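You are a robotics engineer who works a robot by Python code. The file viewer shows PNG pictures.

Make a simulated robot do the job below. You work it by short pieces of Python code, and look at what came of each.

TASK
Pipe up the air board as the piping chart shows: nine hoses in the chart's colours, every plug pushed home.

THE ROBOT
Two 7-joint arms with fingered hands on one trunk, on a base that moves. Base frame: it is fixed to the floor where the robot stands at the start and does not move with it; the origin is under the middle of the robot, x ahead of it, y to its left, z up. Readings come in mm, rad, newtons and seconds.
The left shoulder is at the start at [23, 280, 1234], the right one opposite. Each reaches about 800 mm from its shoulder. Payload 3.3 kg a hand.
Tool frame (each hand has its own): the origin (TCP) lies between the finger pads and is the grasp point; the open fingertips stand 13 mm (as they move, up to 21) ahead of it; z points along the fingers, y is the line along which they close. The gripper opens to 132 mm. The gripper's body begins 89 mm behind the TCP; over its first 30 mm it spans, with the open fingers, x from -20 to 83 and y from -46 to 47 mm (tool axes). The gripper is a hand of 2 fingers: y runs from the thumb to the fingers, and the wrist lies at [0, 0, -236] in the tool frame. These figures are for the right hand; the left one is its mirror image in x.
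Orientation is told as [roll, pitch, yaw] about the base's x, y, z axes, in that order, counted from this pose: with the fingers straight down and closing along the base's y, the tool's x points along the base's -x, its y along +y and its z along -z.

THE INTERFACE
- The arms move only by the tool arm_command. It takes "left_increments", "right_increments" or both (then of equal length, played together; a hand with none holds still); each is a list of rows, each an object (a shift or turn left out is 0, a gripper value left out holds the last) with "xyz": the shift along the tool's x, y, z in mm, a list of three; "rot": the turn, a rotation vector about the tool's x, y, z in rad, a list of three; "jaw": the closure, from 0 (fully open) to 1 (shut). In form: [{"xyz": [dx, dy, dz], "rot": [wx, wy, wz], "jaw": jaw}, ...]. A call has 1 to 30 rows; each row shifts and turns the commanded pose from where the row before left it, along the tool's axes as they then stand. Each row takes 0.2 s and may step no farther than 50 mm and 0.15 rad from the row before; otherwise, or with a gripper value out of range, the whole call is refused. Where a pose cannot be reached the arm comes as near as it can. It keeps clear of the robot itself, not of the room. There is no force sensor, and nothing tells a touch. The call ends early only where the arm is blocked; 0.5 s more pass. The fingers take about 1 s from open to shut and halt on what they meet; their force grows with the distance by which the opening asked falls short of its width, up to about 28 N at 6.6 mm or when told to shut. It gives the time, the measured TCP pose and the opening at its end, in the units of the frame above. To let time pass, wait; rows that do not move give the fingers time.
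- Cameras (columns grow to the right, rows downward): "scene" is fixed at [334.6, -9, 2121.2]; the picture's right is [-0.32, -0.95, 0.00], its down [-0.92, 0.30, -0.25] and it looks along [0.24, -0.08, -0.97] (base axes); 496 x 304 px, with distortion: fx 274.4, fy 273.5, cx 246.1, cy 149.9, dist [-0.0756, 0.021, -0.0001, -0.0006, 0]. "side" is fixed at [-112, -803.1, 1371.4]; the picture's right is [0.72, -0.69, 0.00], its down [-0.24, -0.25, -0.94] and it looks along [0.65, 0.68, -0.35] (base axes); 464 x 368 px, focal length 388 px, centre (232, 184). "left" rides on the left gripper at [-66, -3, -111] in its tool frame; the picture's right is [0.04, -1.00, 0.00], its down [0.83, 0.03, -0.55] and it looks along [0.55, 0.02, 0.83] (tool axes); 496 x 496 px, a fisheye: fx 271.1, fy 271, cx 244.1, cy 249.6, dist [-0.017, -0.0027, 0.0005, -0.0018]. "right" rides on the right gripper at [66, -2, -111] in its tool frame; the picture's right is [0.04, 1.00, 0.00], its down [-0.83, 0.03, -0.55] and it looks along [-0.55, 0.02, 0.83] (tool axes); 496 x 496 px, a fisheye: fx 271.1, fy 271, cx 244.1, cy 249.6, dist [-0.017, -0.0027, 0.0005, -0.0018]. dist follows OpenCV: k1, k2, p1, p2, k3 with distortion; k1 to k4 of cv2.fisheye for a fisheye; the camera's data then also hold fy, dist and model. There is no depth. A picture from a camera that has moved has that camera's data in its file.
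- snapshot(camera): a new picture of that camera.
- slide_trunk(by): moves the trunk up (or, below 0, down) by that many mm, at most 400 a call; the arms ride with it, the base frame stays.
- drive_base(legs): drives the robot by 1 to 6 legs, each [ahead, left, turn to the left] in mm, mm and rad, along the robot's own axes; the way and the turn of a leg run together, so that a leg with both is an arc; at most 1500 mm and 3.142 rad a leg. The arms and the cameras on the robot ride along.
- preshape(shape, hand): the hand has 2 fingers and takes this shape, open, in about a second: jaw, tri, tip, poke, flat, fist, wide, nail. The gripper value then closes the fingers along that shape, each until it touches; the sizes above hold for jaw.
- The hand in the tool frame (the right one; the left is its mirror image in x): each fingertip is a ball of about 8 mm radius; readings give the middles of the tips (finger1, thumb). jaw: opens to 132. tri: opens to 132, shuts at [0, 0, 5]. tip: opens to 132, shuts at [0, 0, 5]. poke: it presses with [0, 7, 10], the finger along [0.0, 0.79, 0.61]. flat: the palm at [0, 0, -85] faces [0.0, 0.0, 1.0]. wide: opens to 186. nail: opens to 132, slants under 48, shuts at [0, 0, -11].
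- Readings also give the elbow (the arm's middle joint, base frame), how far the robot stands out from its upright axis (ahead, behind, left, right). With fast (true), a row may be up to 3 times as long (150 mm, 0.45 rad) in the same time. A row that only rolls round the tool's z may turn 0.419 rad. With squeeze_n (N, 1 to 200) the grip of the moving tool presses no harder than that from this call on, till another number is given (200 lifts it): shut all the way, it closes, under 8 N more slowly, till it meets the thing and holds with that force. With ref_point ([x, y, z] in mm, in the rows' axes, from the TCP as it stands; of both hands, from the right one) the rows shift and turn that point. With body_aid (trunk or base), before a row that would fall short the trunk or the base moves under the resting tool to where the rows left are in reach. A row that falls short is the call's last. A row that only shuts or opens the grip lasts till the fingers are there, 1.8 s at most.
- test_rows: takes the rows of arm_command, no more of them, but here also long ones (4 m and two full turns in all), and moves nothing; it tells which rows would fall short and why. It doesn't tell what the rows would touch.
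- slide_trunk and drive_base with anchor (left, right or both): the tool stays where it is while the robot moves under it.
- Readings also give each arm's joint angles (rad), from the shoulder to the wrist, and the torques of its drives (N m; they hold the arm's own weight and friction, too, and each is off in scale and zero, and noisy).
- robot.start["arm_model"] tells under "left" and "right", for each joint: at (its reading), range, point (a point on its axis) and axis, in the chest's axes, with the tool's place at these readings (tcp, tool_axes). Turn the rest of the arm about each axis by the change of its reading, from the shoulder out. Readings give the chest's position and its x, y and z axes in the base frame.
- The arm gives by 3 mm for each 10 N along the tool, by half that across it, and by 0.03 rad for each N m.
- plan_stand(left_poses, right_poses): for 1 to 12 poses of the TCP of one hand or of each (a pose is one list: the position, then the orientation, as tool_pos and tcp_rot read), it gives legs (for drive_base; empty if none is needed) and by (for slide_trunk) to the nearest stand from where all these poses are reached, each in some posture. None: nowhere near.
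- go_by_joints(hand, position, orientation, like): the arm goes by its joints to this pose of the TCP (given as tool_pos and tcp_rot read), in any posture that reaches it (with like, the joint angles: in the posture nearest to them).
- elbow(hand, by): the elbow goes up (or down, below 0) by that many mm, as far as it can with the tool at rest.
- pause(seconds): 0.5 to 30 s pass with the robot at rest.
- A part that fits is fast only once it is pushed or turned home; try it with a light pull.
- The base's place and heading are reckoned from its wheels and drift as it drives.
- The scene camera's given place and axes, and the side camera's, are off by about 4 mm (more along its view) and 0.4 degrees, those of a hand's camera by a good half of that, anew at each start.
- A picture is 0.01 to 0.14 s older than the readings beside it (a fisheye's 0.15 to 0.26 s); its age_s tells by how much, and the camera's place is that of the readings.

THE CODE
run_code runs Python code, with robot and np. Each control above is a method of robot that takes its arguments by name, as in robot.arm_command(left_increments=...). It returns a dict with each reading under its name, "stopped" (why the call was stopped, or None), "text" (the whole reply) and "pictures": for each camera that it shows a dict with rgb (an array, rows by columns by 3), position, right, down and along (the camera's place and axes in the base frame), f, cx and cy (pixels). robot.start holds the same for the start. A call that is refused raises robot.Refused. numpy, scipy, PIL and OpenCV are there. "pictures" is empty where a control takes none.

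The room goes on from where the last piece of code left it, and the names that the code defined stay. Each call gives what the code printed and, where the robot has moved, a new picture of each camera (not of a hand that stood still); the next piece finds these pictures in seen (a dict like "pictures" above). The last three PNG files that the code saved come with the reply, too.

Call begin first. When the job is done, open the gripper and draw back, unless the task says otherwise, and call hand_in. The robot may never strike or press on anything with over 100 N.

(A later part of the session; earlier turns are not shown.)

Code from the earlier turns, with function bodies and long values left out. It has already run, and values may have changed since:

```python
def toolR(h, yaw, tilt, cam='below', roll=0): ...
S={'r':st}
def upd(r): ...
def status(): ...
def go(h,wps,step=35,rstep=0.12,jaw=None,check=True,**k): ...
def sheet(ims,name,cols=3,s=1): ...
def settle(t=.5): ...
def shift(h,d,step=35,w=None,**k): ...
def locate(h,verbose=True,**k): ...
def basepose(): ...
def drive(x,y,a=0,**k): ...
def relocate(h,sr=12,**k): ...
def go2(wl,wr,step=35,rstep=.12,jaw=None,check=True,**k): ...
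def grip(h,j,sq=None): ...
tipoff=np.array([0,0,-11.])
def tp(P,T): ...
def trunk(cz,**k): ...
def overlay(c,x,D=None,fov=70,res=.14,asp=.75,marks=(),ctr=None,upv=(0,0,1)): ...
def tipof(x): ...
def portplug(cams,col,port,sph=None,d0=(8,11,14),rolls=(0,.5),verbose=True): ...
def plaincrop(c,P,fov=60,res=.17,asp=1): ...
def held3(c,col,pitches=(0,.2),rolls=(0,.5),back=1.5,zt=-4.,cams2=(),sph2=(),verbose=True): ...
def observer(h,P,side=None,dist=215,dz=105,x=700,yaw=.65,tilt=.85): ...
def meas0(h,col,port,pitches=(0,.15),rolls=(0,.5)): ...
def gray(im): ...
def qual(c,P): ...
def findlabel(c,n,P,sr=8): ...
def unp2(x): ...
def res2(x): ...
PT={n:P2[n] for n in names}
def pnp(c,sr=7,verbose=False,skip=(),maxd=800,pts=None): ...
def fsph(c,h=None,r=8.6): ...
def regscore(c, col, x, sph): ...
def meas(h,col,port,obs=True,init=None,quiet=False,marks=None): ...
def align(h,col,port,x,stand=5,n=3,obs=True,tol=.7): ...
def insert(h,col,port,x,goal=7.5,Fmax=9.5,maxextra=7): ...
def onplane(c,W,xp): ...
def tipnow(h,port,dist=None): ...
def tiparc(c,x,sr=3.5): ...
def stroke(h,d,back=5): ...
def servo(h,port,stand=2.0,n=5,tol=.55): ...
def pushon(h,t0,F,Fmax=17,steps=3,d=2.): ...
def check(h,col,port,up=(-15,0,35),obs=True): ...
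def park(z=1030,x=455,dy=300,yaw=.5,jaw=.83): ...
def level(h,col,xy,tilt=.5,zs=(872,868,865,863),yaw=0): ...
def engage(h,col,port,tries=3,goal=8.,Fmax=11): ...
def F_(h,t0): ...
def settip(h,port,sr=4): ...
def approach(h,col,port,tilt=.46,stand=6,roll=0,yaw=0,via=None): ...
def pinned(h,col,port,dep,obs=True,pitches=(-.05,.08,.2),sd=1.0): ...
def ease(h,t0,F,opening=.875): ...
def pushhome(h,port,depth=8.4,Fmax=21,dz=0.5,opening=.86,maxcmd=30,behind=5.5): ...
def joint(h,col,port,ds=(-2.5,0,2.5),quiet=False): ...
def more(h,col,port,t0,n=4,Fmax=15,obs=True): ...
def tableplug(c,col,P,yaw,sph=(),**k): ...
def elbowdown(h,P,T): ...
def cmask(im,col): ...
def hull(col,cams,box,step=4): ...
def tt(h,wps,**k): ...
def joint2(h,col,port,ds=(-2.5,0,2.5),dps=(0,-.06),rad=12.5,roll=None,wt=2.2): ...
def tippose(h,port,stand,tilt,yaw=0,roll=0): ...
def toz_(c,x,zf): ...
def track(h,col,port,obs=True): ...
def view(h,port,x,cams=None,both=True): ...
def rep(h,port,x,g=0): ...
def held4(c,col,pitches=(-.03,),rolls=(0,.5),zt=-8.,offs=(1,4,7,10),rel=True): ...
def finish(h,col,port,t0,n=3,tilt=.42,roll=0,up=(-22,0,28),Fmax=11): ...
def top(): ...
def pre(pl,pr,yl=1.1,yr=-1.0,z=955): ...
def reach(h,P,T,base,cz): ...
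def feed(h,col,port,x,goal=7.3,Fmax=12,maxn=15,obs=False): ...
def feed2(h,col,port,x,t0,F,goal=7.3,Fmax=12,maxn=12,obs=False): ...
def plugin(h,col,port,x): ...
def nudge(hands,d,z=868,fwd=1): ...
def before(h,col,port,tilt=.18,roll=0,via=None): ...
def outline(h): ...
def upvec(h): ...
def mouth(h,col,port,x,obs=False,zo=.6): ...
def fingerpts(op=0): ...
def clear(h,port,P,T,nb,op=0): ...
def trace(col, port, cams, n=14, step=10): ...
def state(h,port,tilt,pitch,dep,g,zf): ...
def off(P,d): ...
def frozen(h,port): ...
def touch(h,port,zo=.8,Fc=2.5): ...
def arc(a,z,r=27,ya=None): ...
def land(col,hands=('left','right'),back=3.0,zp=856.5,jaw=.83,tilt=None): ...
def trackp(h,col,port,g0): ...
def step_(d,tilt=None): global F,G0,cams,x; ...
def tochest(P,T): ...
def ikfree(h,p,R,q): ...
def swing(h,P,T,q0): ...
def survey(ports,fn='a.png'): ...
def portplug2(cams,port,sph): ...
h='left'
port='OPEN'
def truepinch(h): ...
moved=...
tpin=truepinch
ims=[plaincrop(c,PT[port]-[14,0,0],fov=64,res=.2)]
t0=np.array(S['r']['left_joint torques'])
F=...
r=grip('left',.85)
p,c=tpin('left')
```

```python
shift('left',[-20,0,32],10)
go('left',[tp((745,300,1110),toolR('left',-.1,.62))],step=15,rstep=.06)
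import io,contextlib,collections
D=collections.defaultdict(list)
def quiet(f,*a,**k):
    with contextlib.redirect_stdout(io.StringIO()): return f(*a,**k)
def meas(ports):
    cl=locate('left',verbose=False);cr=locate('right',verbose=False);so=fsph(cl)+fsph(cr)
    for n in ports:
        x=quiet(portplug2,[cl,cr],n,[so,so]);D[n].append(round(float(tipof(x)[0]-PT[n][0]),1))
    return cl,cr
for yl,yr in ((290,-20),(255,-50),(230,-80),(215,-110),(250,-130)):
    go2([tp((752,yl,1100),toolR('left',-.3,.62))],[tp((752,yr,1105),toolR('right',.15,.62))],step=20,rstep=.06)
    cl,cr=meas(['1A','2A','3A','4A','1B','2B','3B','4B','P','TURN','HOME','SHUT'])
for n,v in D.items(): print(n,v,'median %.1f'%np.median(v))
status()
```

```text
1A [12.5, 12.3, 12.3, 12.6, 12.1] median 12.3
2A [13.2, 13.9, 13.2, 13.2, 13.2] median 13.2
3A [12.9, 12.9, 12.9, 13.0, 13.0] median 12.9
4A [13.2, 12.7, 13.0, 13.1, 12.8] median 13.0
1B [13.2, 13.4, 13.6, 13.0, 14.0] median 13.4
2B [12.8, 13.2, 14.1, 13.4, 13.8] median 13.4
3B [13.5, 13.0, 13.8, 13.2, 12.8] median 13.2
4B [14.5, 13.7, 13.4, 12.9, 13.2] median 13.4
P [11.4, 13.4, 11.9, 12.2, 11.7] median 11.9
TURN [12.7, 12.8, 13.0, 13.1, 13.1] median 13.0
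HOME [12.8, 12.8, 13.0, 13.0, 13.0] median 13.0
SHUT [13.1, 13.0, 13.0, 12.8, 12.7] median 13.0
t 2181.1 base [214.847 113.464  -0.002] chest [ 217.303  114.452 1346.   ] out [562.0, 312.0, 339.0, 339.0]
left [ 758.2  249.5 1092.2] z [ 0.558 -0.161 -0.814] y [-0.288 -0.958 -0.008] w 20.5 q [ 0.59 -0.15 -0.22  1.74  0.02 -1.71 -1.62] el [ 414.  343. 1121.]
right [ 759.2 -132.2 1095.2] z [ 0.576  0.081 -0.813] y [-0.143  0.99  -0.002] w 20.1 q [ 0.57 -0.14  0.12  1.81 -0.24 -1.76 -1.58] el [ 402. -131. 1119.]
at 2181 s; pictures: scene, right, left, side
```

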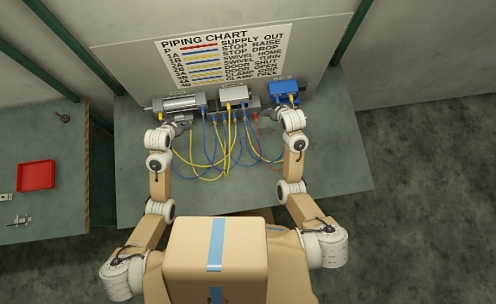

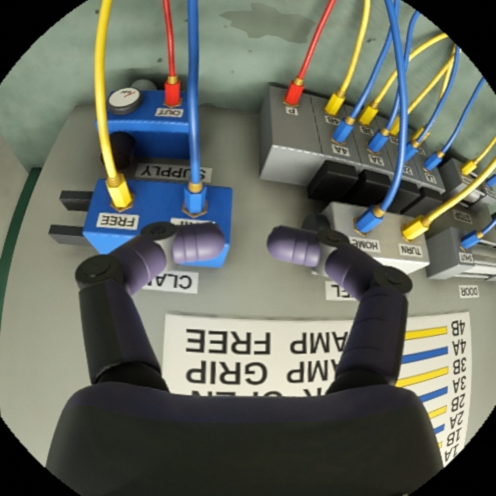

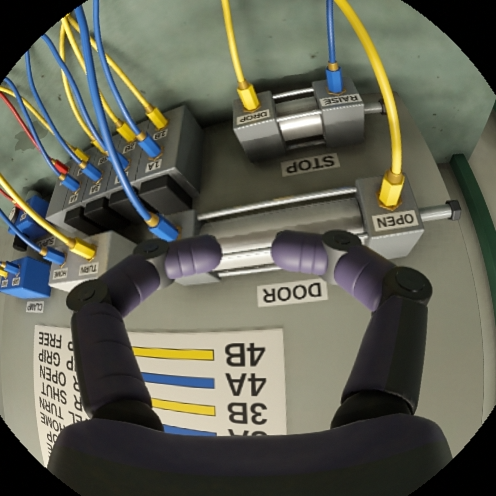

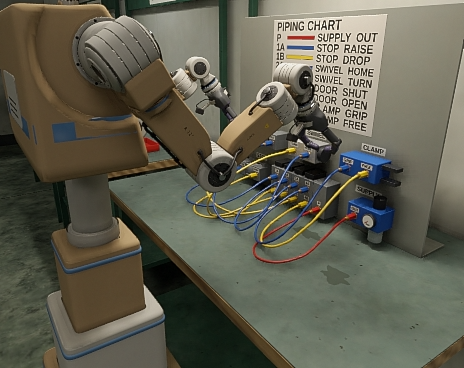

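```python
print(PT['P'],PT['1A'],PT['DROP'],PT['OUT'])
for cz in (1260,1240,1220):
    for tl in (.25,.35):
        print(cz,tl,reach('right',PT['P']+[-30,0,0],toolR('right',0,tl,roll=-.15),basepose(),cz), reach('right',np.array([765,-85,1075.]),toolR('right',0,.62),basepose(),cz))
print(toolR('right',0,.3,roll=-.15)[:,2],toolR('right',0,.3,roll=.15)[:,2],toolR('left',0,.3,roll=.15)[:,2])
go2([tp((720,440,1110),toolR('left',.1,.7))],[tp((762,-86,1085),toolR('right',0,.6))],step=20,rstep=.06)
top()
```

```text
[823.092 -69.352 891.988] [822.963 126.193 939.651] [822.879 239.994 911.516] [ 823.186 -199.008  921.989]
1260 0.25 (np.float64(0.35), [1.09, -0.05, -0.5, 0.51, -0.79, -1.29, -0.48]) (np.float64(0.13), [0.72, -0.09, -0.14, 1.74, -0.24, -1.87, -1.19])
1260 0.35 (np.float64(0.42), [0.98, 0.02, -0.55, 0.77, -0.87, -1.3, -0.34]) (np.float64(0.13), [0.72, -0.09, -0.14, 1.74, -0.24, -1.87, -1.19])
1240 0.25 (np.float64(0.35), [1.13, -0.05, -0.48, 0.51, -0.9, -1.31, -0.39]) (np.float64(0.09), [0.77, -0.09, -0.16, 1.74, -0.17, -1.92, -1.24])
1240 0.35 (np.float64(0.4), [0.97, 0.0, -0.45, 0.83, -0.9, -1.4, -0.37]) (np.float64(0.09), [0.77, -0.09, -0.16, 1.74, -0.17, -1.92, -1.24])
1220 0.25 (np.float64(0.35), [1.16, -0.05, -0.44, 0.51, -0.99, -1.35, -0.33]) (np.float64(0.04), [0.82, -0.09, -0.17, 1.73, -0.11, -1.97, -1.28])
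1220 0.35 (np.float64(0.38), [0.96, -0.02, -0.35, 0.88, -0.9, -1.5, -0.42]) (np.float64(0.04), [0.82, -0.09, -0.17, 1.73, -0.11, -1.97, -1.28])
[ 0.296 -0.143 -0.945] [ 0.296  0.143 -0.945] [ 0.296  0.143 -0.945]
at 2183 s; pictures: scene, right, left, side, t.png
```

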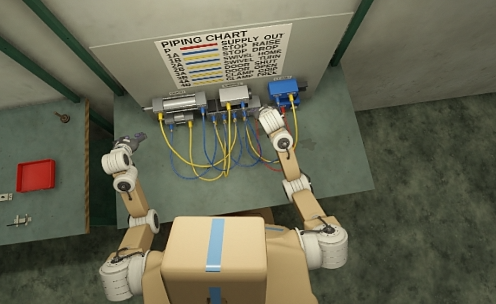

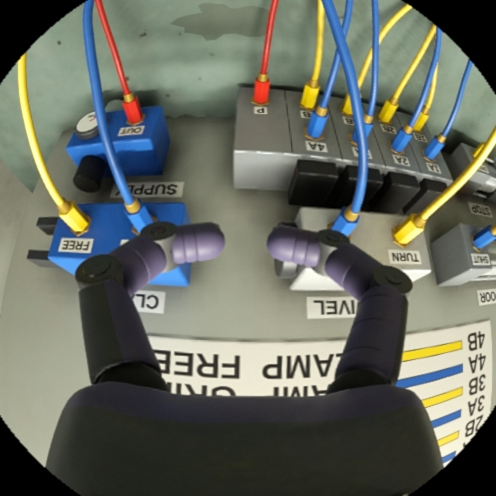

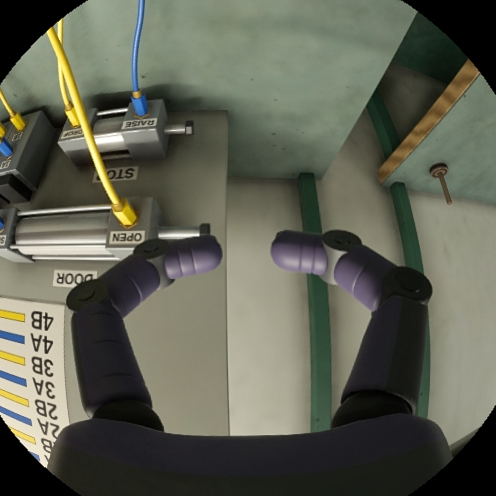

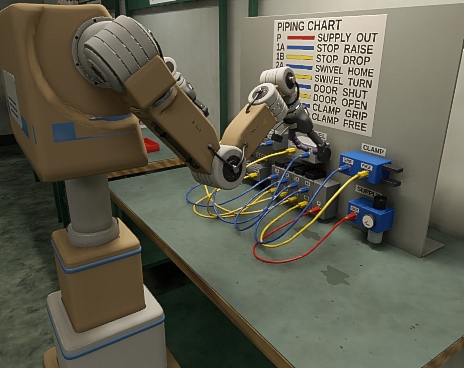

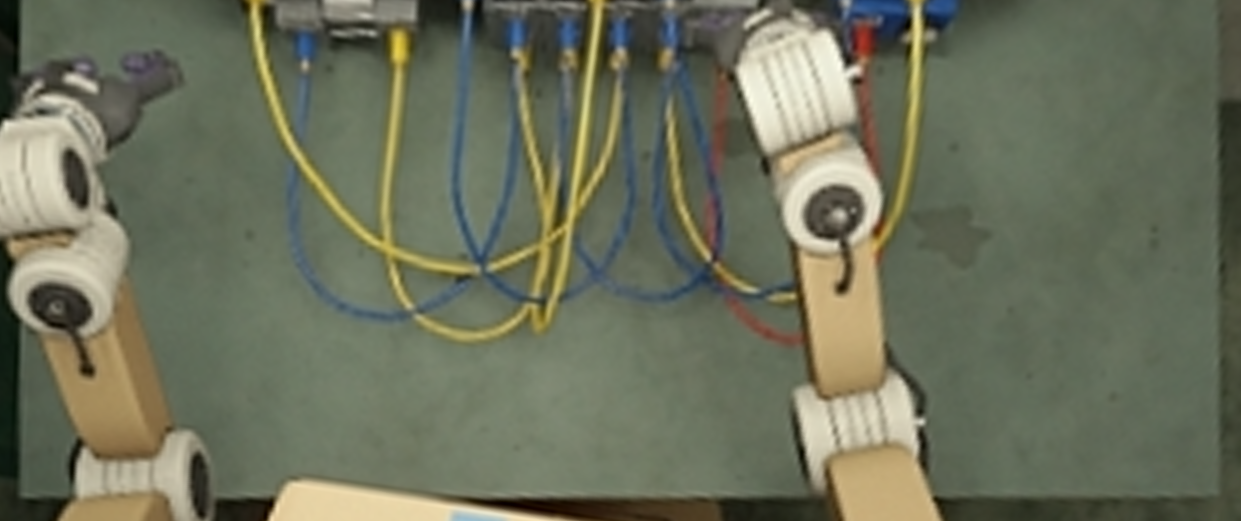

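```python
h='right';port='P';COL='R'
grip('right',.95)
go('right',[tp((770,-90,1060),toolR('right',0,.45))],step=10,rstep=.05)
trunk(1255);status()
c=locate('right',verbose=False);x=portplug([c],'R','P',sph=[fsph(c)],d0=(10,13),rolls=(0,.52));portplug2([c],'P',[fsph(c)])
sheet([plaincrop(c,PT['P']-[12,0,0],fov=56,res=.15),plaincrop(c,PT['4B']-[12,0,0],fov=56,res=.15)],'a.png',2)
```

```text
t 2187.3 base [214.847 113.464  -0.002] chest [ 219.365  114.853 1256.9  ] out [571.0, 312.0, 395.0, 336.0]
left [ 725.3  440.  1012.5] z [ 0.641  0.061 -0.765] y [ 0.101 -0.995  0.005] w 20.5 q [ 0.44 -0.    0.15  2.04 -0.12 -1.76 -1.51] el [ 385.  396. 1002.]
right [774.8 -89.  961.2] z [ 0.438  0.001 -0.899] y [0.003 1.    0.003] w 6.8 q [ 0.69 -0.08 -0.08  1.49 -0.36 -1.73 -1.11] el [ 430. -143. 1050.]
P depth 9.6 [-17.5  -0.3   3.7] [ 0.02 -0.09  0.58] good 61 [82] alt [(50, np.float64(9.0)), (49, np.float64(10.9)), (43, np.float64(13.1))]
P depth 13.4 [-13.7   0.3  -0.4] good 65 [(49, 11.3), (49, 14.0), (48, 11.3)]
at 2188 s; pictures: scene, right, left, side, a.png
```

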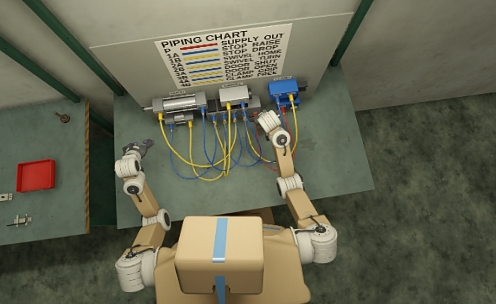

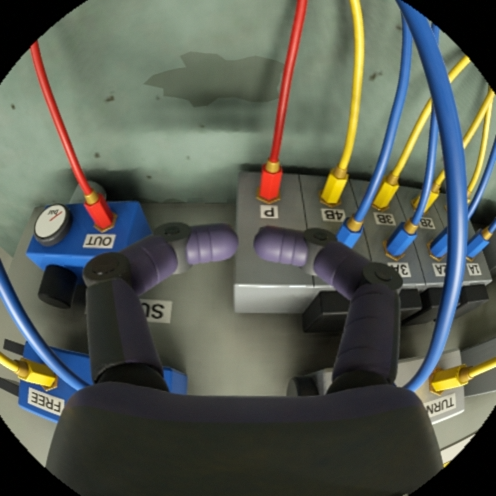

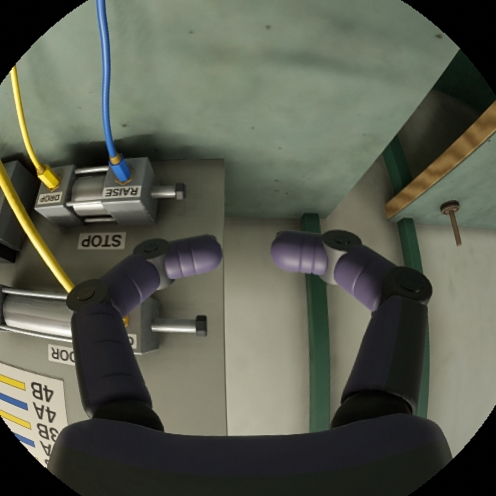

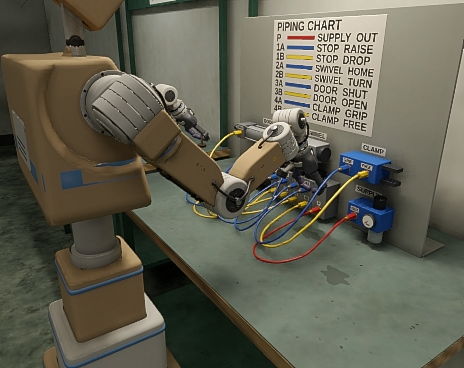

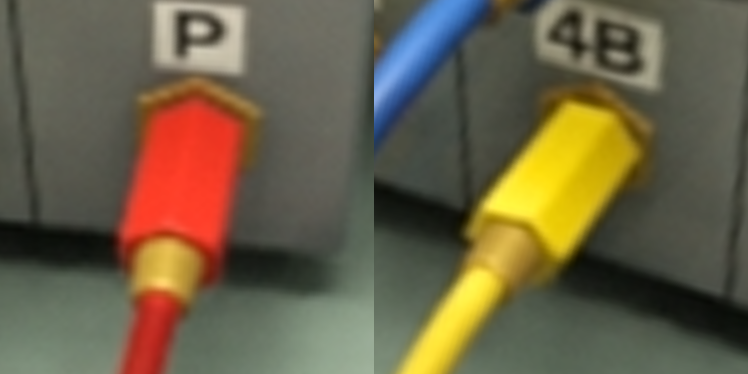

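```python
def repush(h,port,Fmax=18,op=.87,x0=-35.,pinf=None):
    pf=pinf or tpin
    for k in range(2):
        p,c=pf(h);d=PT[port]+[x0,0,.3]-p
        if np.abs(d).max()>.7: shift(h,d,4);settle()
    p,c=pf(h);print('at',(p-PT[port]).round(1),'marks',c['nob']);ims=[plaincrop(c,PT[port]-[14,0,0],fov=64,res=.2)]
    t0=np.array(S['r'][h+'_joint torques']);grip(h,1.0);settle();tot=0
    for i in range(8):
        st=2.0 if i<3 else 1.4;tot+=st
        r=shift(h,[st,0,0],2);settle();p,c=pf(h);F=F_(h,t0);print('push',(p-PT[port]).round(1),F.round(1),S['r'][h+'_gripper_width'],r['stopped'])
        if F[0]>Fmax or r['stopped']: break
    ims.append(plaincrop(c,PT[port]-[14,0,0],fov=64,res=.2))
    shift(h,[-np.clip(F[0]/2.8,0,8),0,0],3);settle();print('eased',F_(h,t0).round(1))
    for i in range(3):
        r=grip(h,op)
        if not r['stopped']: break
    settle();p,c=pf(h);ims.append(plaincrop(c,PT[port]-[14,0,0],fov=64,res=.2));print('w',S['r'][h+'_gripper_width'])
    return ims
T=toolR('right',0,.38,roll=.15)
grip('right',.87)
wps=[tp((778,-82,935),T),tp(PT['P']+[-38,0,14],T)];print(tt('right',wps+[tp(PT['P']+[-25,0,0],T)]))
go('right',wps,step=8,rstep=.05)
p,c=tpin('right');print((p-PT['P']).round(1),c['nob']);status()
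```

```text
ok
[-40.3  -1.4  14.9] 4
t 2191.4 base [214.847 113.464  -0.002] chest [ 219.384  114.755 1256.8  ] out [585.0, 312.0, 395.0, 338.0]
left [ 726.4  440.1 1011. ] z [ 0.641  0.06  -0.765] y [ 0.099 -0.995  0.005] w 20.5 q [ 0.44 -0.    0.14  2.04 -0.12 -1.76 -1.51] el [ 384.  396. 1004.]
right [788.5 -68.6 895.3] z [ 0.371  0.14  -0.918] y [0.001 0.989 0.151] w 17.2 q [ 0.7  -0.12  0.04  1.23 -0.35 -1.52 -1.17] el [ 433. -135. 1053.]
at 2191 s; pictures: scene, right, side
```

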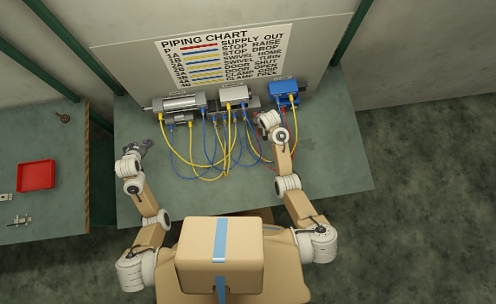

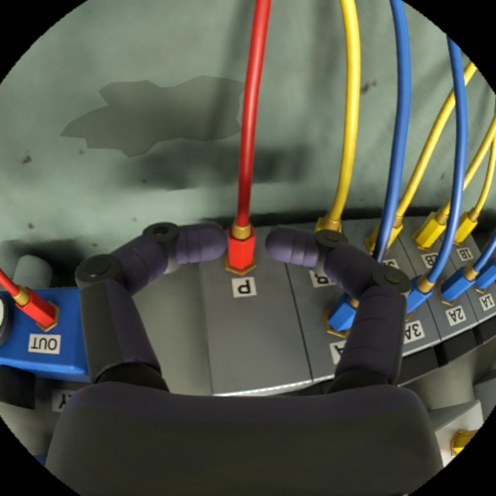

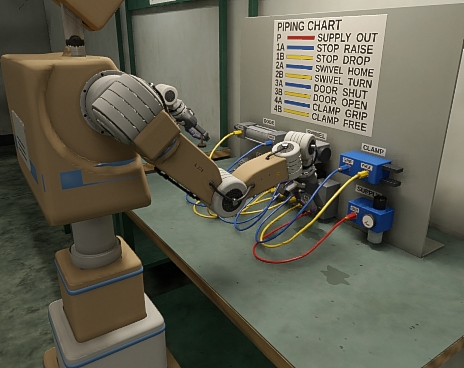

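```python
for roll in (.15,.3,.45,.6):
    for tl in (.25,.38):
        T=toolR('right',0,tl,roll=roll)
        out=[]
        for d,op in (([-40,-1.4,14.9],5),([-35,0,0],5),([-32,0,0],-3)):
            P=PT['P']+d+T[:,2]*11.2;o=clear('right','P',P,T,['4A','4B','OUT'],op=op);out.append({k:(float(v[0]),float(v[1])) for k,v in o.items() if k!='OUT'})
        print(roll,tl,out)
```

```text
0.15 0.25 [{'4A': (1.7, -4.7), '4B': (21.0, 22.4)}, {'4A': (-2.1, -7.3), '4B': (7.6, 9.8)}, {'4A': (-1.9, -3.0), '4B': (11.9, 15.7)}]
0.15 0.38 [{'4A': (4.5, -5.4), '4B': (21.2, 22.1)}, {'4A': (2.5, -6.9), '4B': (7.9, 9.6)}, {'4A': (1.8, -2.2), '4B': (12.0, 15.4)}]
0.3 0.25 [{'4A': (5.8, 2.9), '4B': (25.7, 27.8)}, {'4A': (-0.2, -3.5), '4B': (12.5, 15.3)}, {'4A': (2.0, 1.6), '4B': (15.7, 19.7)}]
0.3 0.38 [{'4A': (7.5, 2.3), '4B': (25.8, 27.5)}, {'4A': (2.9, -4.1), '4B': (12.6, 14.9)}, {'4A': (4.1, 1.2), '4B': (15.7, 19.4)}]
0.45 0.25 [{'4A': (11.0, 9.8), '4B': (29.5, 32.1)}, {'4A': (6.2, 5.5), '4B': (17.6, 20.9)}, {'4A': (9.3, 10.0), '4B': (20.0, 24.0)}]
0.45 0.38 [{'4A': (11.7, 9.3), '4B': (29.5, 32.0)}, {'4A': (7.7, 4.7), '4B': (17.6, 20.6)}, {'4A': (10.6, 9.1), '4B': (19.9, 23.7)}]
0.6 0.25 [{'4A': (15.4, 15.5), '4B': (32.4, 35.3)}, {'4A': (12.7, 13.5), '4B': (22.1, 25.7)}, {'4A': (16.2, 18.4), '4B': (24.4, 28.6)}]
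0.6 0.38 [{'4A': (16.0, 15.2), '4B': (32.4, 35.3)}, {'4A': (13.8, 12.9), '4B': (22.1, 25.5)}, {'4A': (17.1, 17.6), '4B': (24.3, 28.3)}]
at 2191 s; pictures: none, as the robot has not moved
```

```python
T=toolR('right',0,.38,roll=.31)
go('right',[tp(PT['P']+[-38,0,14],T)],step=4,rstep=.04,check=False);settle()
c=locate('right',verbose=False);portplug([c],'R','P',sph=[fsph(c)],d0=(10,13),rolls=(0,.52));x=portplug2([c],'P',[fsph(c)])
sheet([plaincrop(c,PT['P']-[12,0,0],fov=56,res=.12),overlay(c,x,fov=56,res=.12,asp=1)],'a.png',2)
```

```text
P depth 14.3 [-12.8   1.1  -0.3] [ 0.01  0.06 -0.16] good 46 [82] alt [(41, np.float64(14.7)), (40, np.float64(14.3)), (39, np.float64(14.6))]
P depth 13.5 [-13.7   0.2  -0.4] good 42 [(41, 13.5), (40, 13.8), (38, 13.9)]
at 2194 s; pictures: scene, right, side, a.png
```

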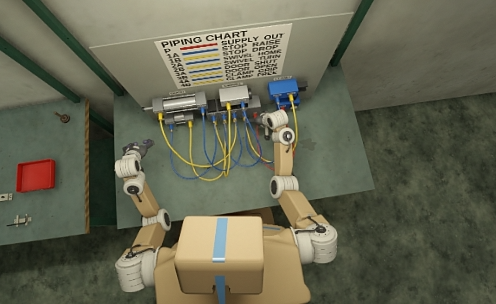

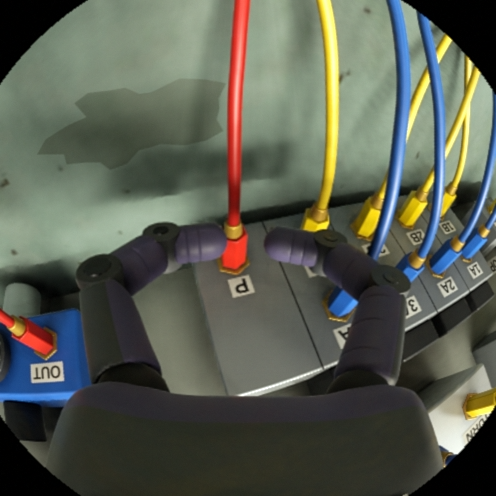

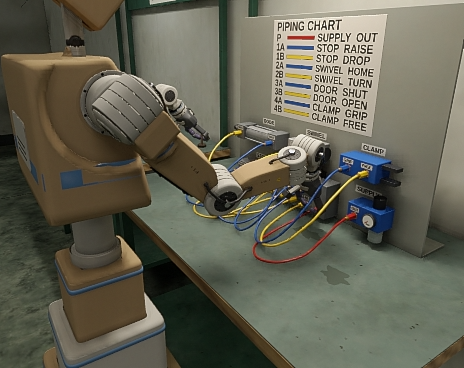

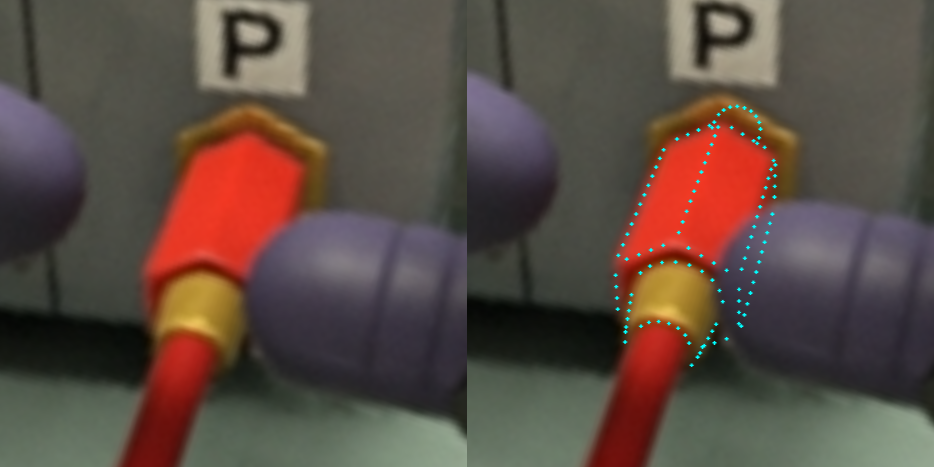

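```python
go('right',[tp((780,-86,930),toolR('right',0,.4,roll=.2))],step=6,rstep=.04)
grip('right',.95)
go('right',[tp((770,-90,971),toolR('right',0,.45))],step=8,rstep=.05)
c=locate('right',verbose=False);ims=[]
for n in ('4A','4B','3A'): portplug2([c],n,[fsph(c)]);ims.append(plaincrop(c,PT[n]-[12,0,0],fov=56,res=.15))
sheet(ims,'a.png',3)
trunk(1345)
go('right',[tp((745,-90,1110),toolR('right',0,.65))],step=12,rstep=.05);grip('right',.85);status();top()
```

```text
4A depth 13.5 [-13.7   0.3  -0.4] good 31 [(26, 13.5), (24, 13.1), (23, 11.0)]
4B depth 13.9 [-13.2   0.9  -0.4] good 62 [(49, 12.7), (41, 14.0), (33, 10.9)]
3A depth 14.2 [-13.    0.3  -0.6] good 55 [(54, 14.3), (42, 14.1), (42, 14.1)]
t 2202.2 base [214.847 113.464  -0.002] chest [ 217.481  114.588 1342.2  ] out [546.0, 312.0, 395.0, 338.0]
left [ 726.9  440.2 1099.2] z [ 0.641  0.06  -0.765] y [ 0.099 -0.995  0.005] w 20.5 q [ 0.45 -0.04  0.2   2.03 -0.24 -1.76 -1.46] el [ 385.  387. 1091.]
right [ 751.7  -92.2 1102.7] z [ 0.602  0.005 -0.798] y [-0.005  1.     0.002] w 17.8 q [ 0.58 -0.13 -0.02  1.83 -0.56 -1.8  -1.02] el [ 404. -131. 1117.]
at 2202 s; pictures: scene, right, left, side, a.png, t.png
```

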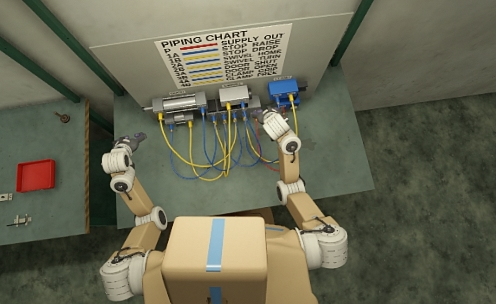

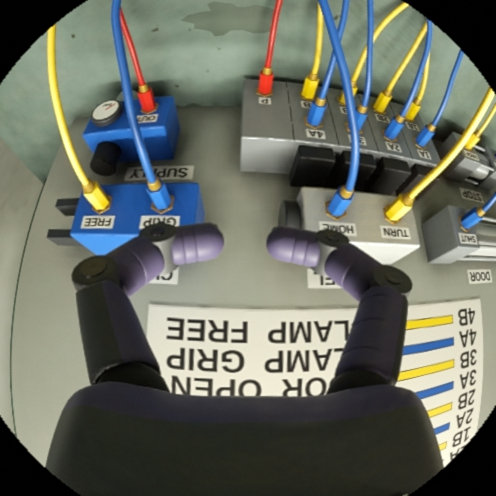

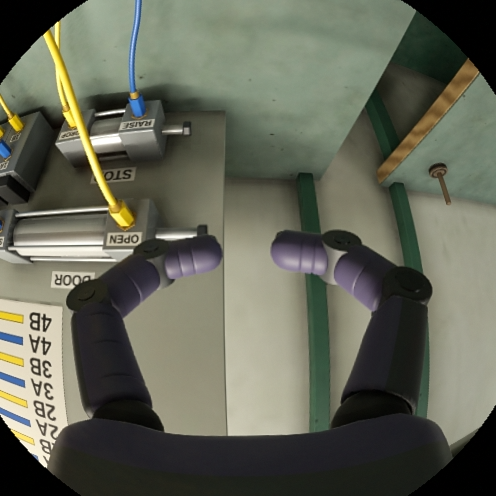

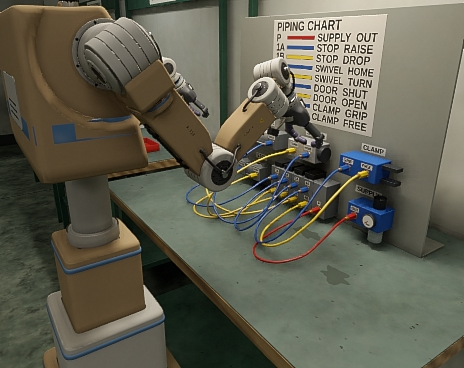

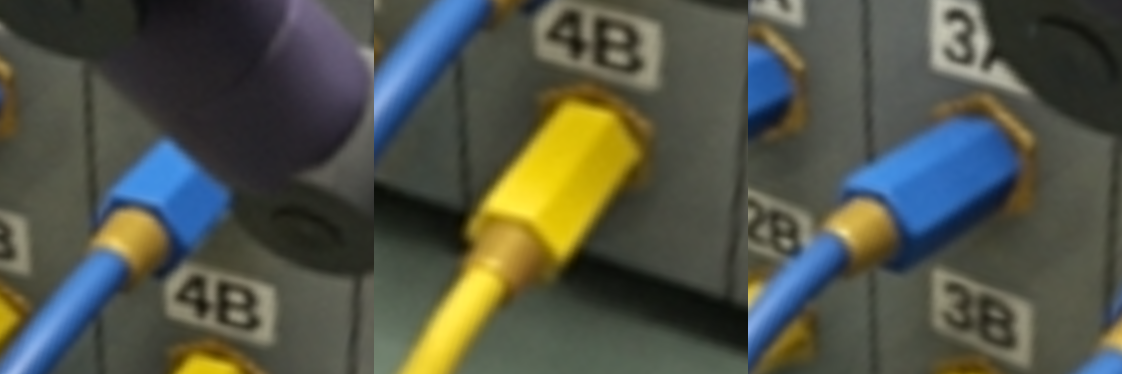

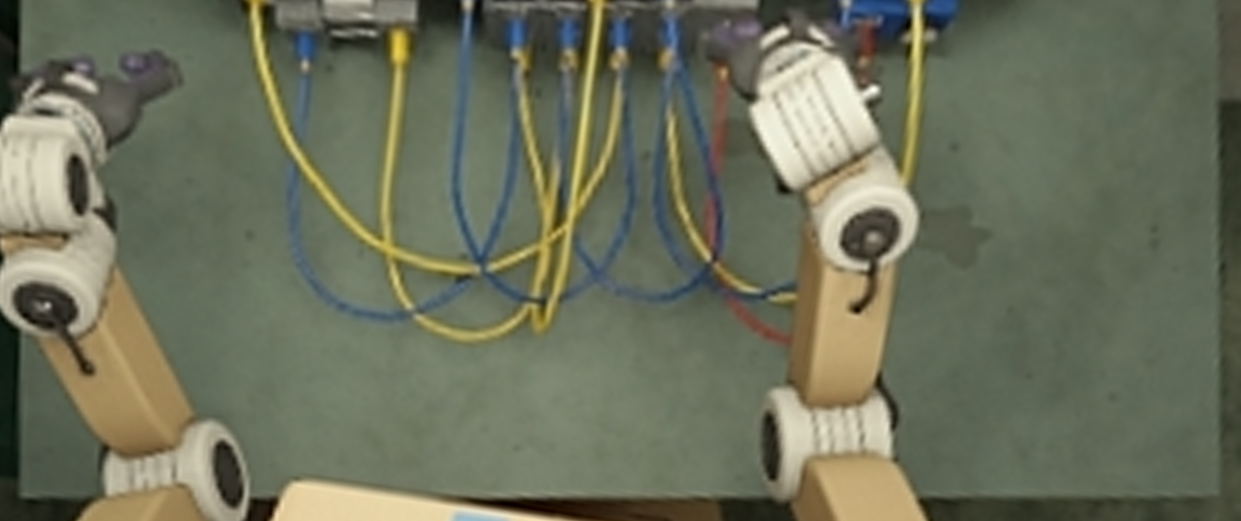

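```python
h='left';port='1A';COL='B'
go2([tp((735,300,1125),toolR('left',0,.68))],[tp((720,-220,1125),toolR('right',0,.72))],step=20,rstep=.06)
r=drive(214,-55);print(r['stopped']);c=relocate('left')
r=upd(robot.preshape(shape='jaw',hand='left'));grip('left',.93);settle()
print(S['r']['left_fingertips'],S['r']['left_gripper_width'],tipoff);status()
```

```text
None
pnp ['LOPEN', 'LSHUT', 'LTURN', 'LRAISE', 'LDROP', 'LP', 'L4A', 'LHOME', 'L2A', 'L3A', 'L1A'] dp [-0.34 -1.22 -0.06] dr [ 0.8 -1.1  5.3] rms 0.04
[[-0.7, 12.2, 5.2], [-0.5, -13.1, 4.6]] 9.5 [  0.   0. -11.]
t 2211.0 base [209.074 -52.313   0.003] chest [ 216.935  -53.92  1342.4  ] out [545.0, 312.0, 334.0, 405.0]
left [ 737.9  130.4 1116.8] z [ 0.626 -0.002 -0.779] y [-0.003 -1.     0.   ] w 9.5 q [ 0.57 -0.04 -0.23  1.91 -0.27 -1.82 -1.08] el [ 410.  205. 1116.]
right [ 727.3 -390.4 1116.8] z [ 0.66   0.003 -0.751] y [-0.     1.     0.004] w 17.9 q [ 0.58 -0.23  0.52  2.02 -0.53 -1.81 -1.6 ] el [ 390. -280. 1117.]
at 2211 s; pictures: scene, right, left, side
```

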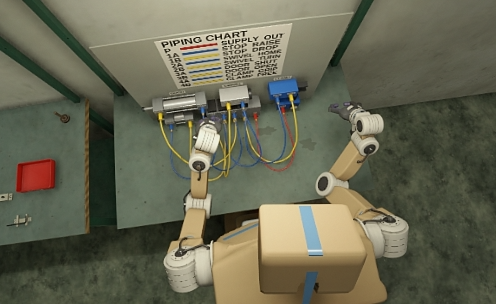

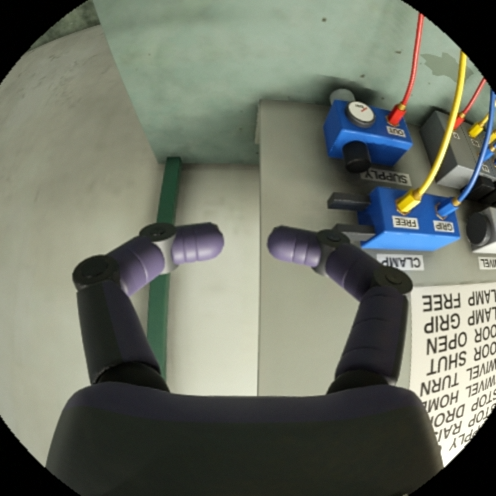

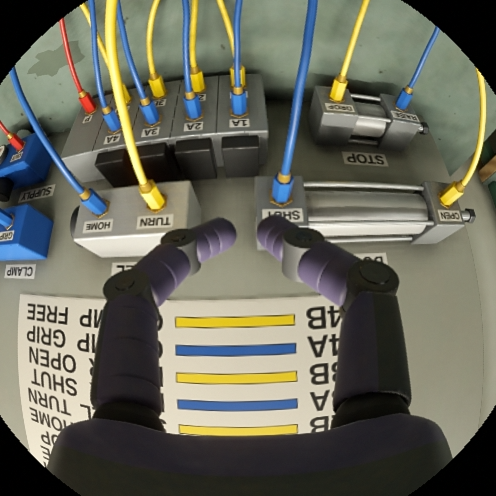

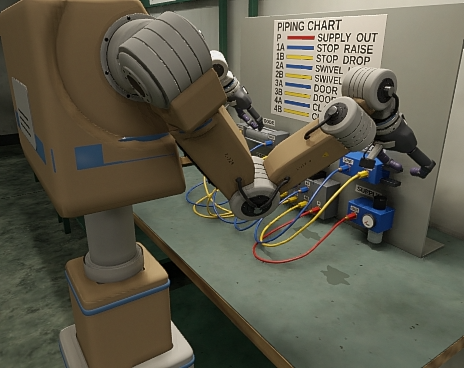

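```python
def tpj(P,T): return (np.array(P,float)-T@np.array([0,0,5.]),T)
def tpinj(h):
    c=locate(h,verbose=False,skip=(port,));f=np.array(S['r'][h+'_fingertips']);return c['tp2']+c['tR2']@np.array([0,f[:,1].mean(),f[:,2].mean()]),c
grip('left',.98)
go('left',[tpj((770,113,1062),toolR('left',0,.45))],step=10,rstep=.05)
p,c=tpinj('left');print(p.round(1),c['nob'])
shift('left',[0,113-p[1],0],3)
trunk(1260);p,c=tpinj('left');print(p.round(1),c['nob']);status()
ims=[]
for n in ('1A','2A'): portplug2([c],n,[fsph(c)]);ims.append(plaincrop(c,PT[n]-[12,0,0],fov=56,res=.13))
sheet(ims,'a.png',3)
```

```text
[ 770.4  111.8 1061.6] 8
[769.8 114.  980.2] 7
t 2217.1 base [209.074 -52.313   0.003] chest [ 217.641  -53.883 1260.4  ] out [573.0, 312.0, 338.0, 405.0]
left [768.5 114.  984.1] z [ 0.434  0.002 -0.901] y [ 0.001 -1.    -0.002] w 3.4 q [ 0.73 -0.12 -0.15  1.5  -0.39 -1.79 -1.02] el [ 444.  183. 1058.]
right [ 726.5 -391.  1033.7] z [ 0.659  0.003 -0.752] y [0.001 1.    0.005] w 17.9 q [ 0.56 -0.2   0.46  2.03 -0.41 -1.8  -1.65] el [ 391. -290. 1029.]
1A depth 12.9 [-14.3   0.2  -0.4] good 35 [(34, 12.9), (30, 12.9), (28, 12.8)]
2A depth 14.2 [-13.   -0.1  -0.4] good 24 [(24, 14.3), (23, 14.4), (22, 14.3)]
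at 2217 s; pictures: scene, right, left, side, a.png
```

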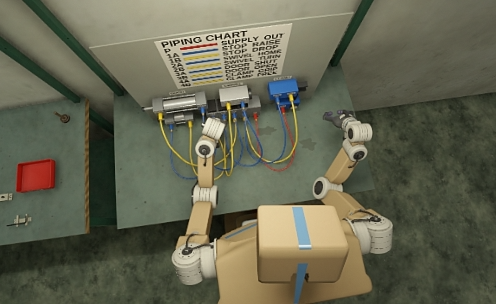

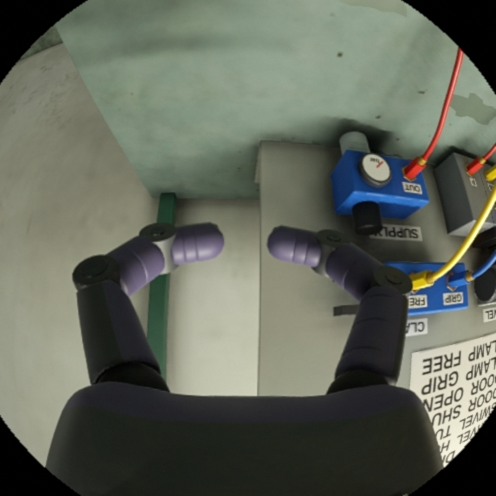

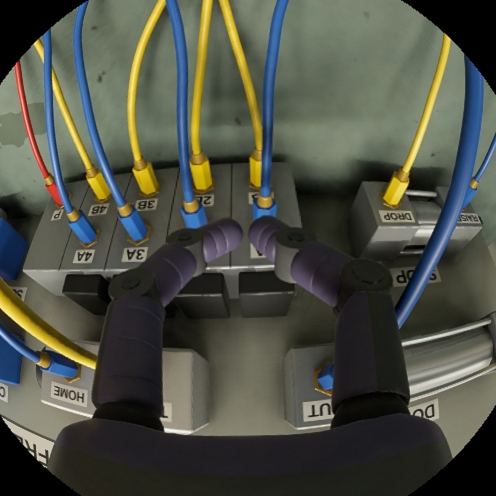

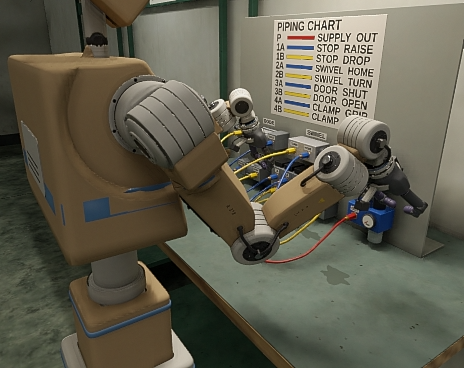

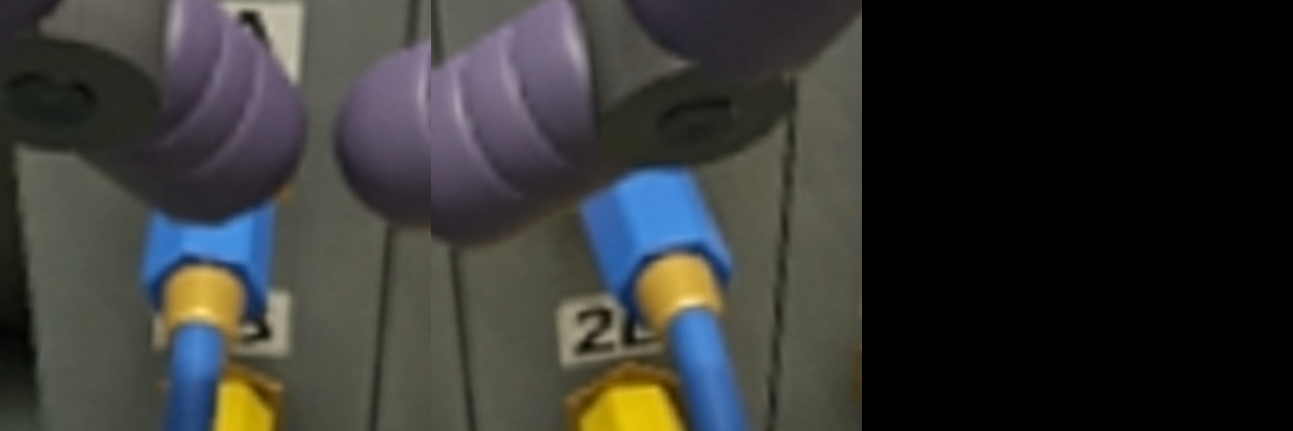

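```python
T=toolR('left',0,.4,roll=.1)
go('left',[tpj(PT['1A']+[-39,0,17],T)],step=6,rstep=.04)
grip('left',.88);settle()
p,c=tpinj('left');print((p-PT['1A']).round(1),c['nob'],S['r']['left_fingertips'])
shift('left',PT['1A']+[-37,0,8]-p,4);settle();p,c=tpinj('left');print((p-PT['1A']).round(1),c['nob'])
sheet([plaincrop(c,PT['1A']-[14,0,0],fov=64,res=.15)],'a.png',1)
```

```text
[-40.1   0.1  16.8] 7 [[-0.5, 15.0, 5.0], [0.0, -16.2, 4.2]]
[-37.2  -0.2   8.7] 5
at 2222 s; pictures: scene, left, side, a.png
```

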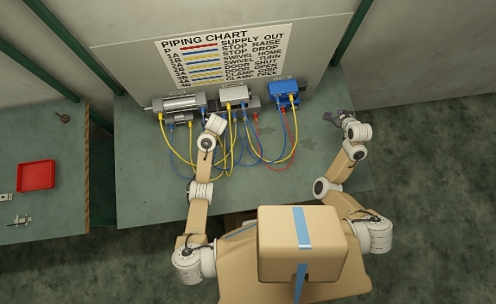

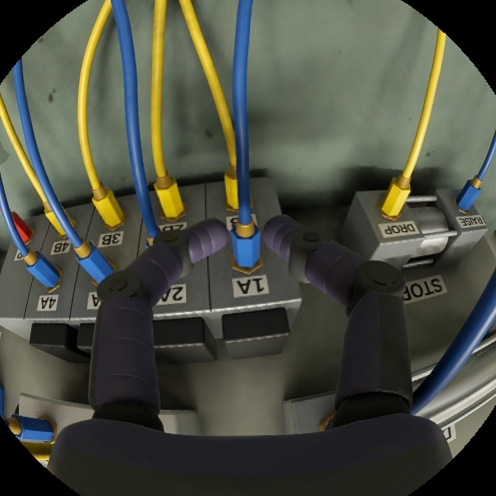

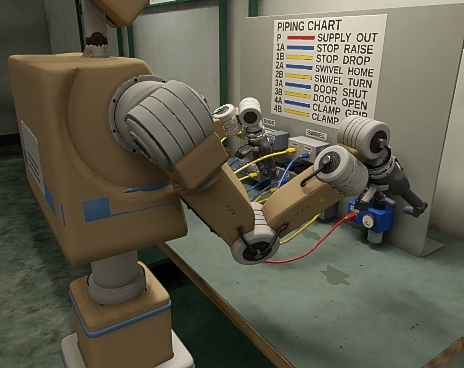

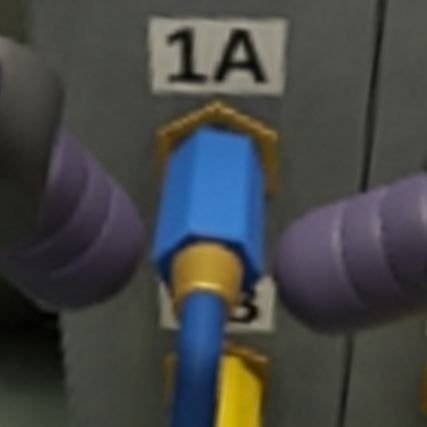

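```python
ims=repush('left','1A',Fmax=17,op=.88,x0=-35.5,pinf=tpinj);sheet(ims,'a.png',3);status()
```

```text
at [-35.1   0.   -0.1] marks 5
push [-34.3   0.3  -1.2] [ 6.4  0.6 -0.1] 0.1 None
push [-34.    0.5  -1.6] [ 8.2  0.7 -0.1] 0.1 None
push [-33.1   0.5  -1.5] [12.7  0.6  1.2] 0.1 None
push [-32.8   0.4  -1.9] [15.5  0.7  0.7] 0.1 None
push [-32.6   0.3  -1.8] [19.5  0.5  0.6] 0.1 None
eased [5.1 0.1 0.7]
w 17.9
t 2237.3 base [209.074 -52.313   0.003] chest [ 217.759  -53.961 1260.7  ] out [592.0, 312.0, 334.0, 405.0]
left [789.4 126.7 942.4] z [ 0.39   0.088 -0.916] y [-0.001 -0.995 -0.096] w 17.9 q [ 0.8  -0.05 -0.27  1.26 -0.37 -1.66 -0.96] el [ 457.  199. 1074.]
right [ 727.2 -390.6 1033.4] z [ 0.66   0.003 -0.751] y [-0.     1.     0.004] w 17.9 q [ 0.56 -0.2   0.46  2.03 -0.41 -1.8  -1.65] el [ 389. -290. 1029.]
at 2237 s; pictures: scene, left, side, a.png
```

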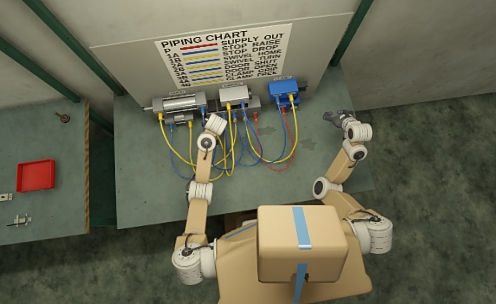

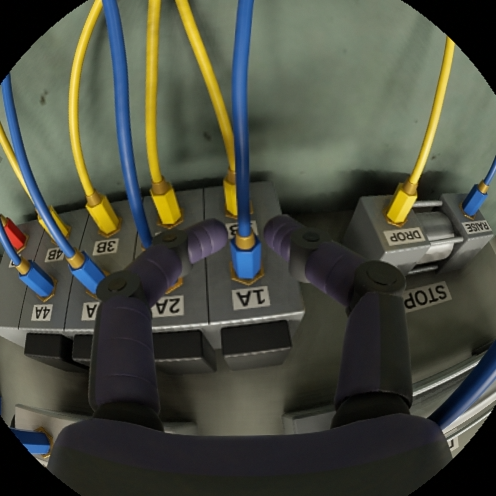

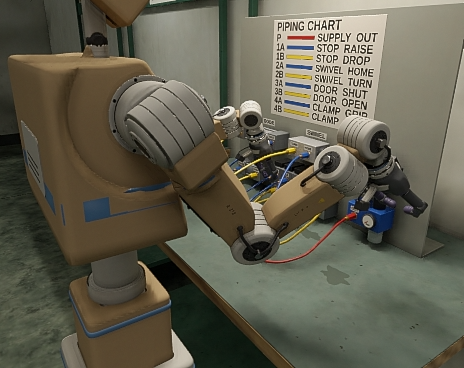

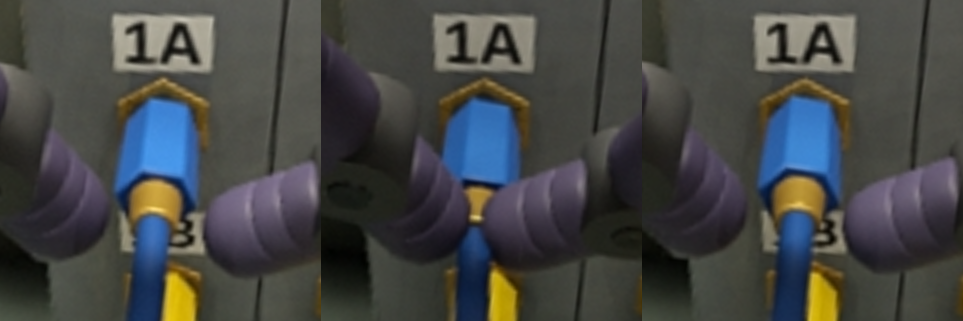

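```python
shift('left',[-4,0,17],5);grip('left',.98)
go('left',[tpj((770,114,980),toolR('left',0,.45))],step=6,rstep=.04)
p,c=tpinj('left');print(p.round(1));shift('left',[0,114-p[1],0],3)
trunk(1345)
go('left',[tpj((745,114,1115),toolR('left',0,.65))],step=10,rstep=.05)
r=upd(robot.preshape(shape='nail',hand='left'));grip('left',.85)
status();top()
```

```text
[768.  114.7 979.5]
t 2249.9 base [209.074 -52.313   0.003] chest [ 215.465  -53.701 1341.5  ] out [536.0, 312.0, 338.0, 405.0]
left [ 740.5  114.3 1120.9] z [ 0.609 -0.004 -0.793] y [ 0.003 -1.     0.007] w 17.7 q [ 0.61 -0.13 -0.15  1.86 -0.51 -1.86 -0.93] el [ 420.  181. 1121.]
right [ 727.4 -390.2 1118. ] z [ 0.66   0.003 -0.751] y [-0.     1.     0.004] w 17.9 q [ 0.55 -0.18  0.42  2.02 -0.36 -1.81 -1.67] el [ 390. -296. 1109.]
at 2250 s; pictures: scene, right, left, side, t.png
```

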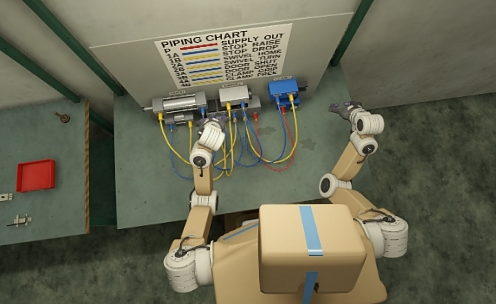

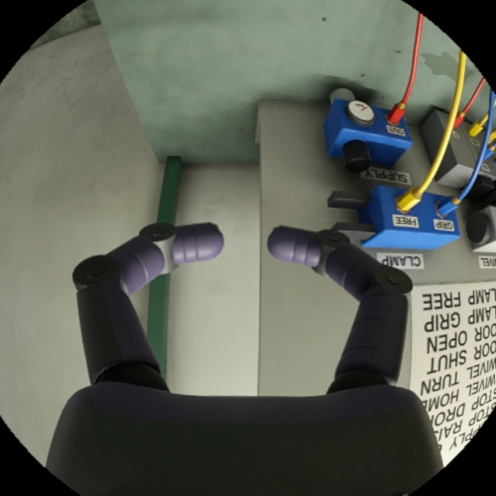

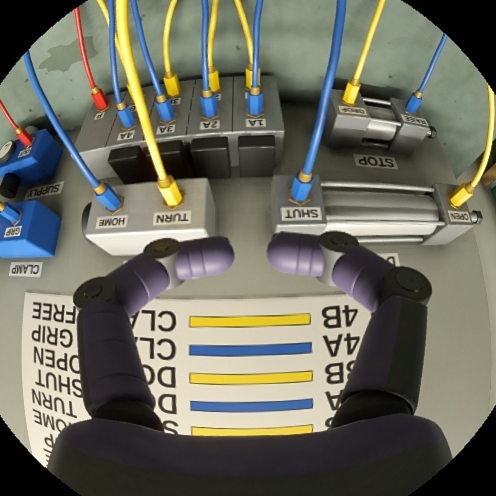

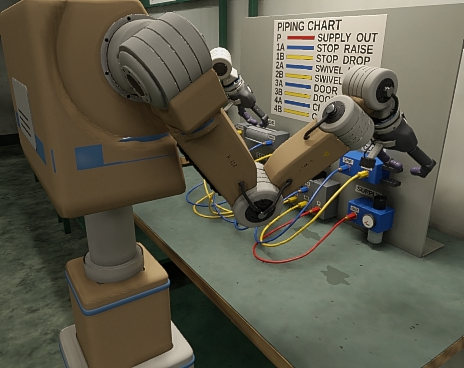

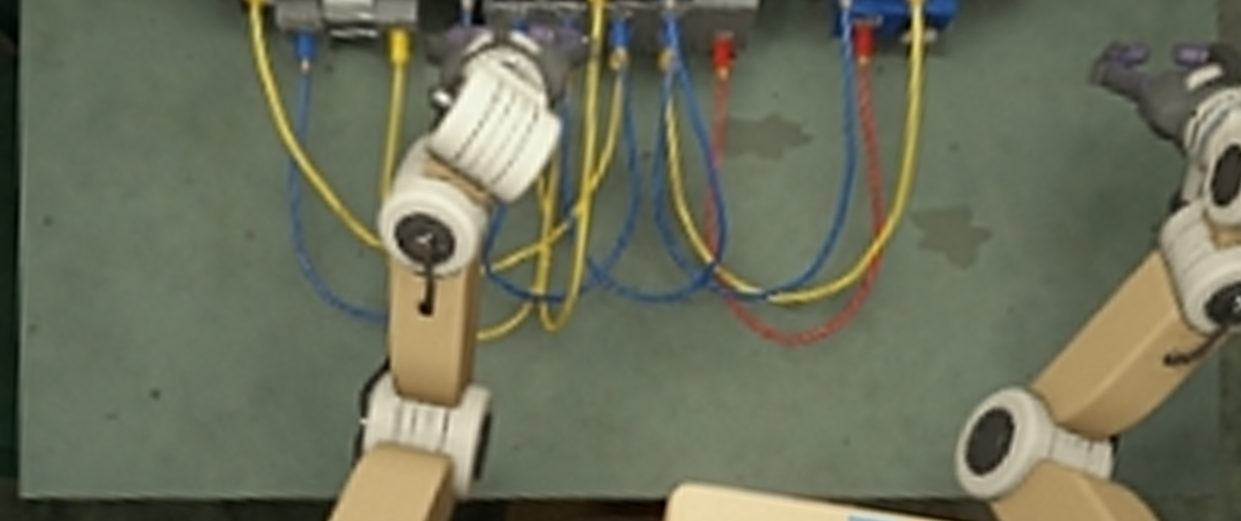

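```python
D=collections.defaultdict(list)
for yl,yr in ((100,-200),(130,-160),(60,-130)):
    go2([tp((750,yl,1105),toolR('left',-.15,.62))],[tp((750,yr,1110),toolR('right',.1,.62))],step=25,rstep=.06)
    cl,cr=meas(['OUT','FREE','GRIP','P','4A','4B','3A','3B','HOME','TURN'])
r=drive(212,150);c=relocate('left',verbose=False);c=relocate('right',verbose=False)
for yl,yr in ((290,30),(350,70),(260,-20)):
    go2([tp((750,yl,1105),toolR('left',-.2,.62))],[tp((750,yr,1110),toolR('right',.15,.62))],step=25,rstep=.06)
    cl,cr=meas(['1A','2A','1B','2B','SHUT','OPEN','DROP','RAISE'])
for n,v in D.items(): print(n,v,'median %.1f'%np.median(v))
```

```text
OUT [13.4, 13.4, 13.7] median 13.4
FREE [13.6, 13.4, 13.0] median 13.4
GRIP [13.3, 13.0, 13.5] median 13.3
P [12.1, 13.9, 12.7] median 12.7
4A [12.9, 13.3, 13.0] median 13.0
4B [13.2, 12.5, 13.6] median 13.2
3A [12.7, 13.1, 12.8] median 12.8
3B [13.4, 13.3, 14.2] median 13.4
HOME [13.3, 12.9, 13.5] median 13.3
TURN [13.1, 13.0, 13.0] median 13.0
1A [13.0, 12.9, 13.3] median 13.0
2A [12.9, 13.4, 13.4] median 13.4
1B [13.0, 13.3, 13.5] median 13.3
2B [12.9, 13.9, 12.5] median 12.9
SHUT [13.1, 13.2, 13.0] median 13.1
OPEN [13.4, 13.0, 14.0] median 13.4
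DROP [13.3, 13.3, 13.2] median 13.3
RAISE [12.3, 12.8, 13.1] median 12.8
at 2267 s; pictures: scene, right, left, side
```

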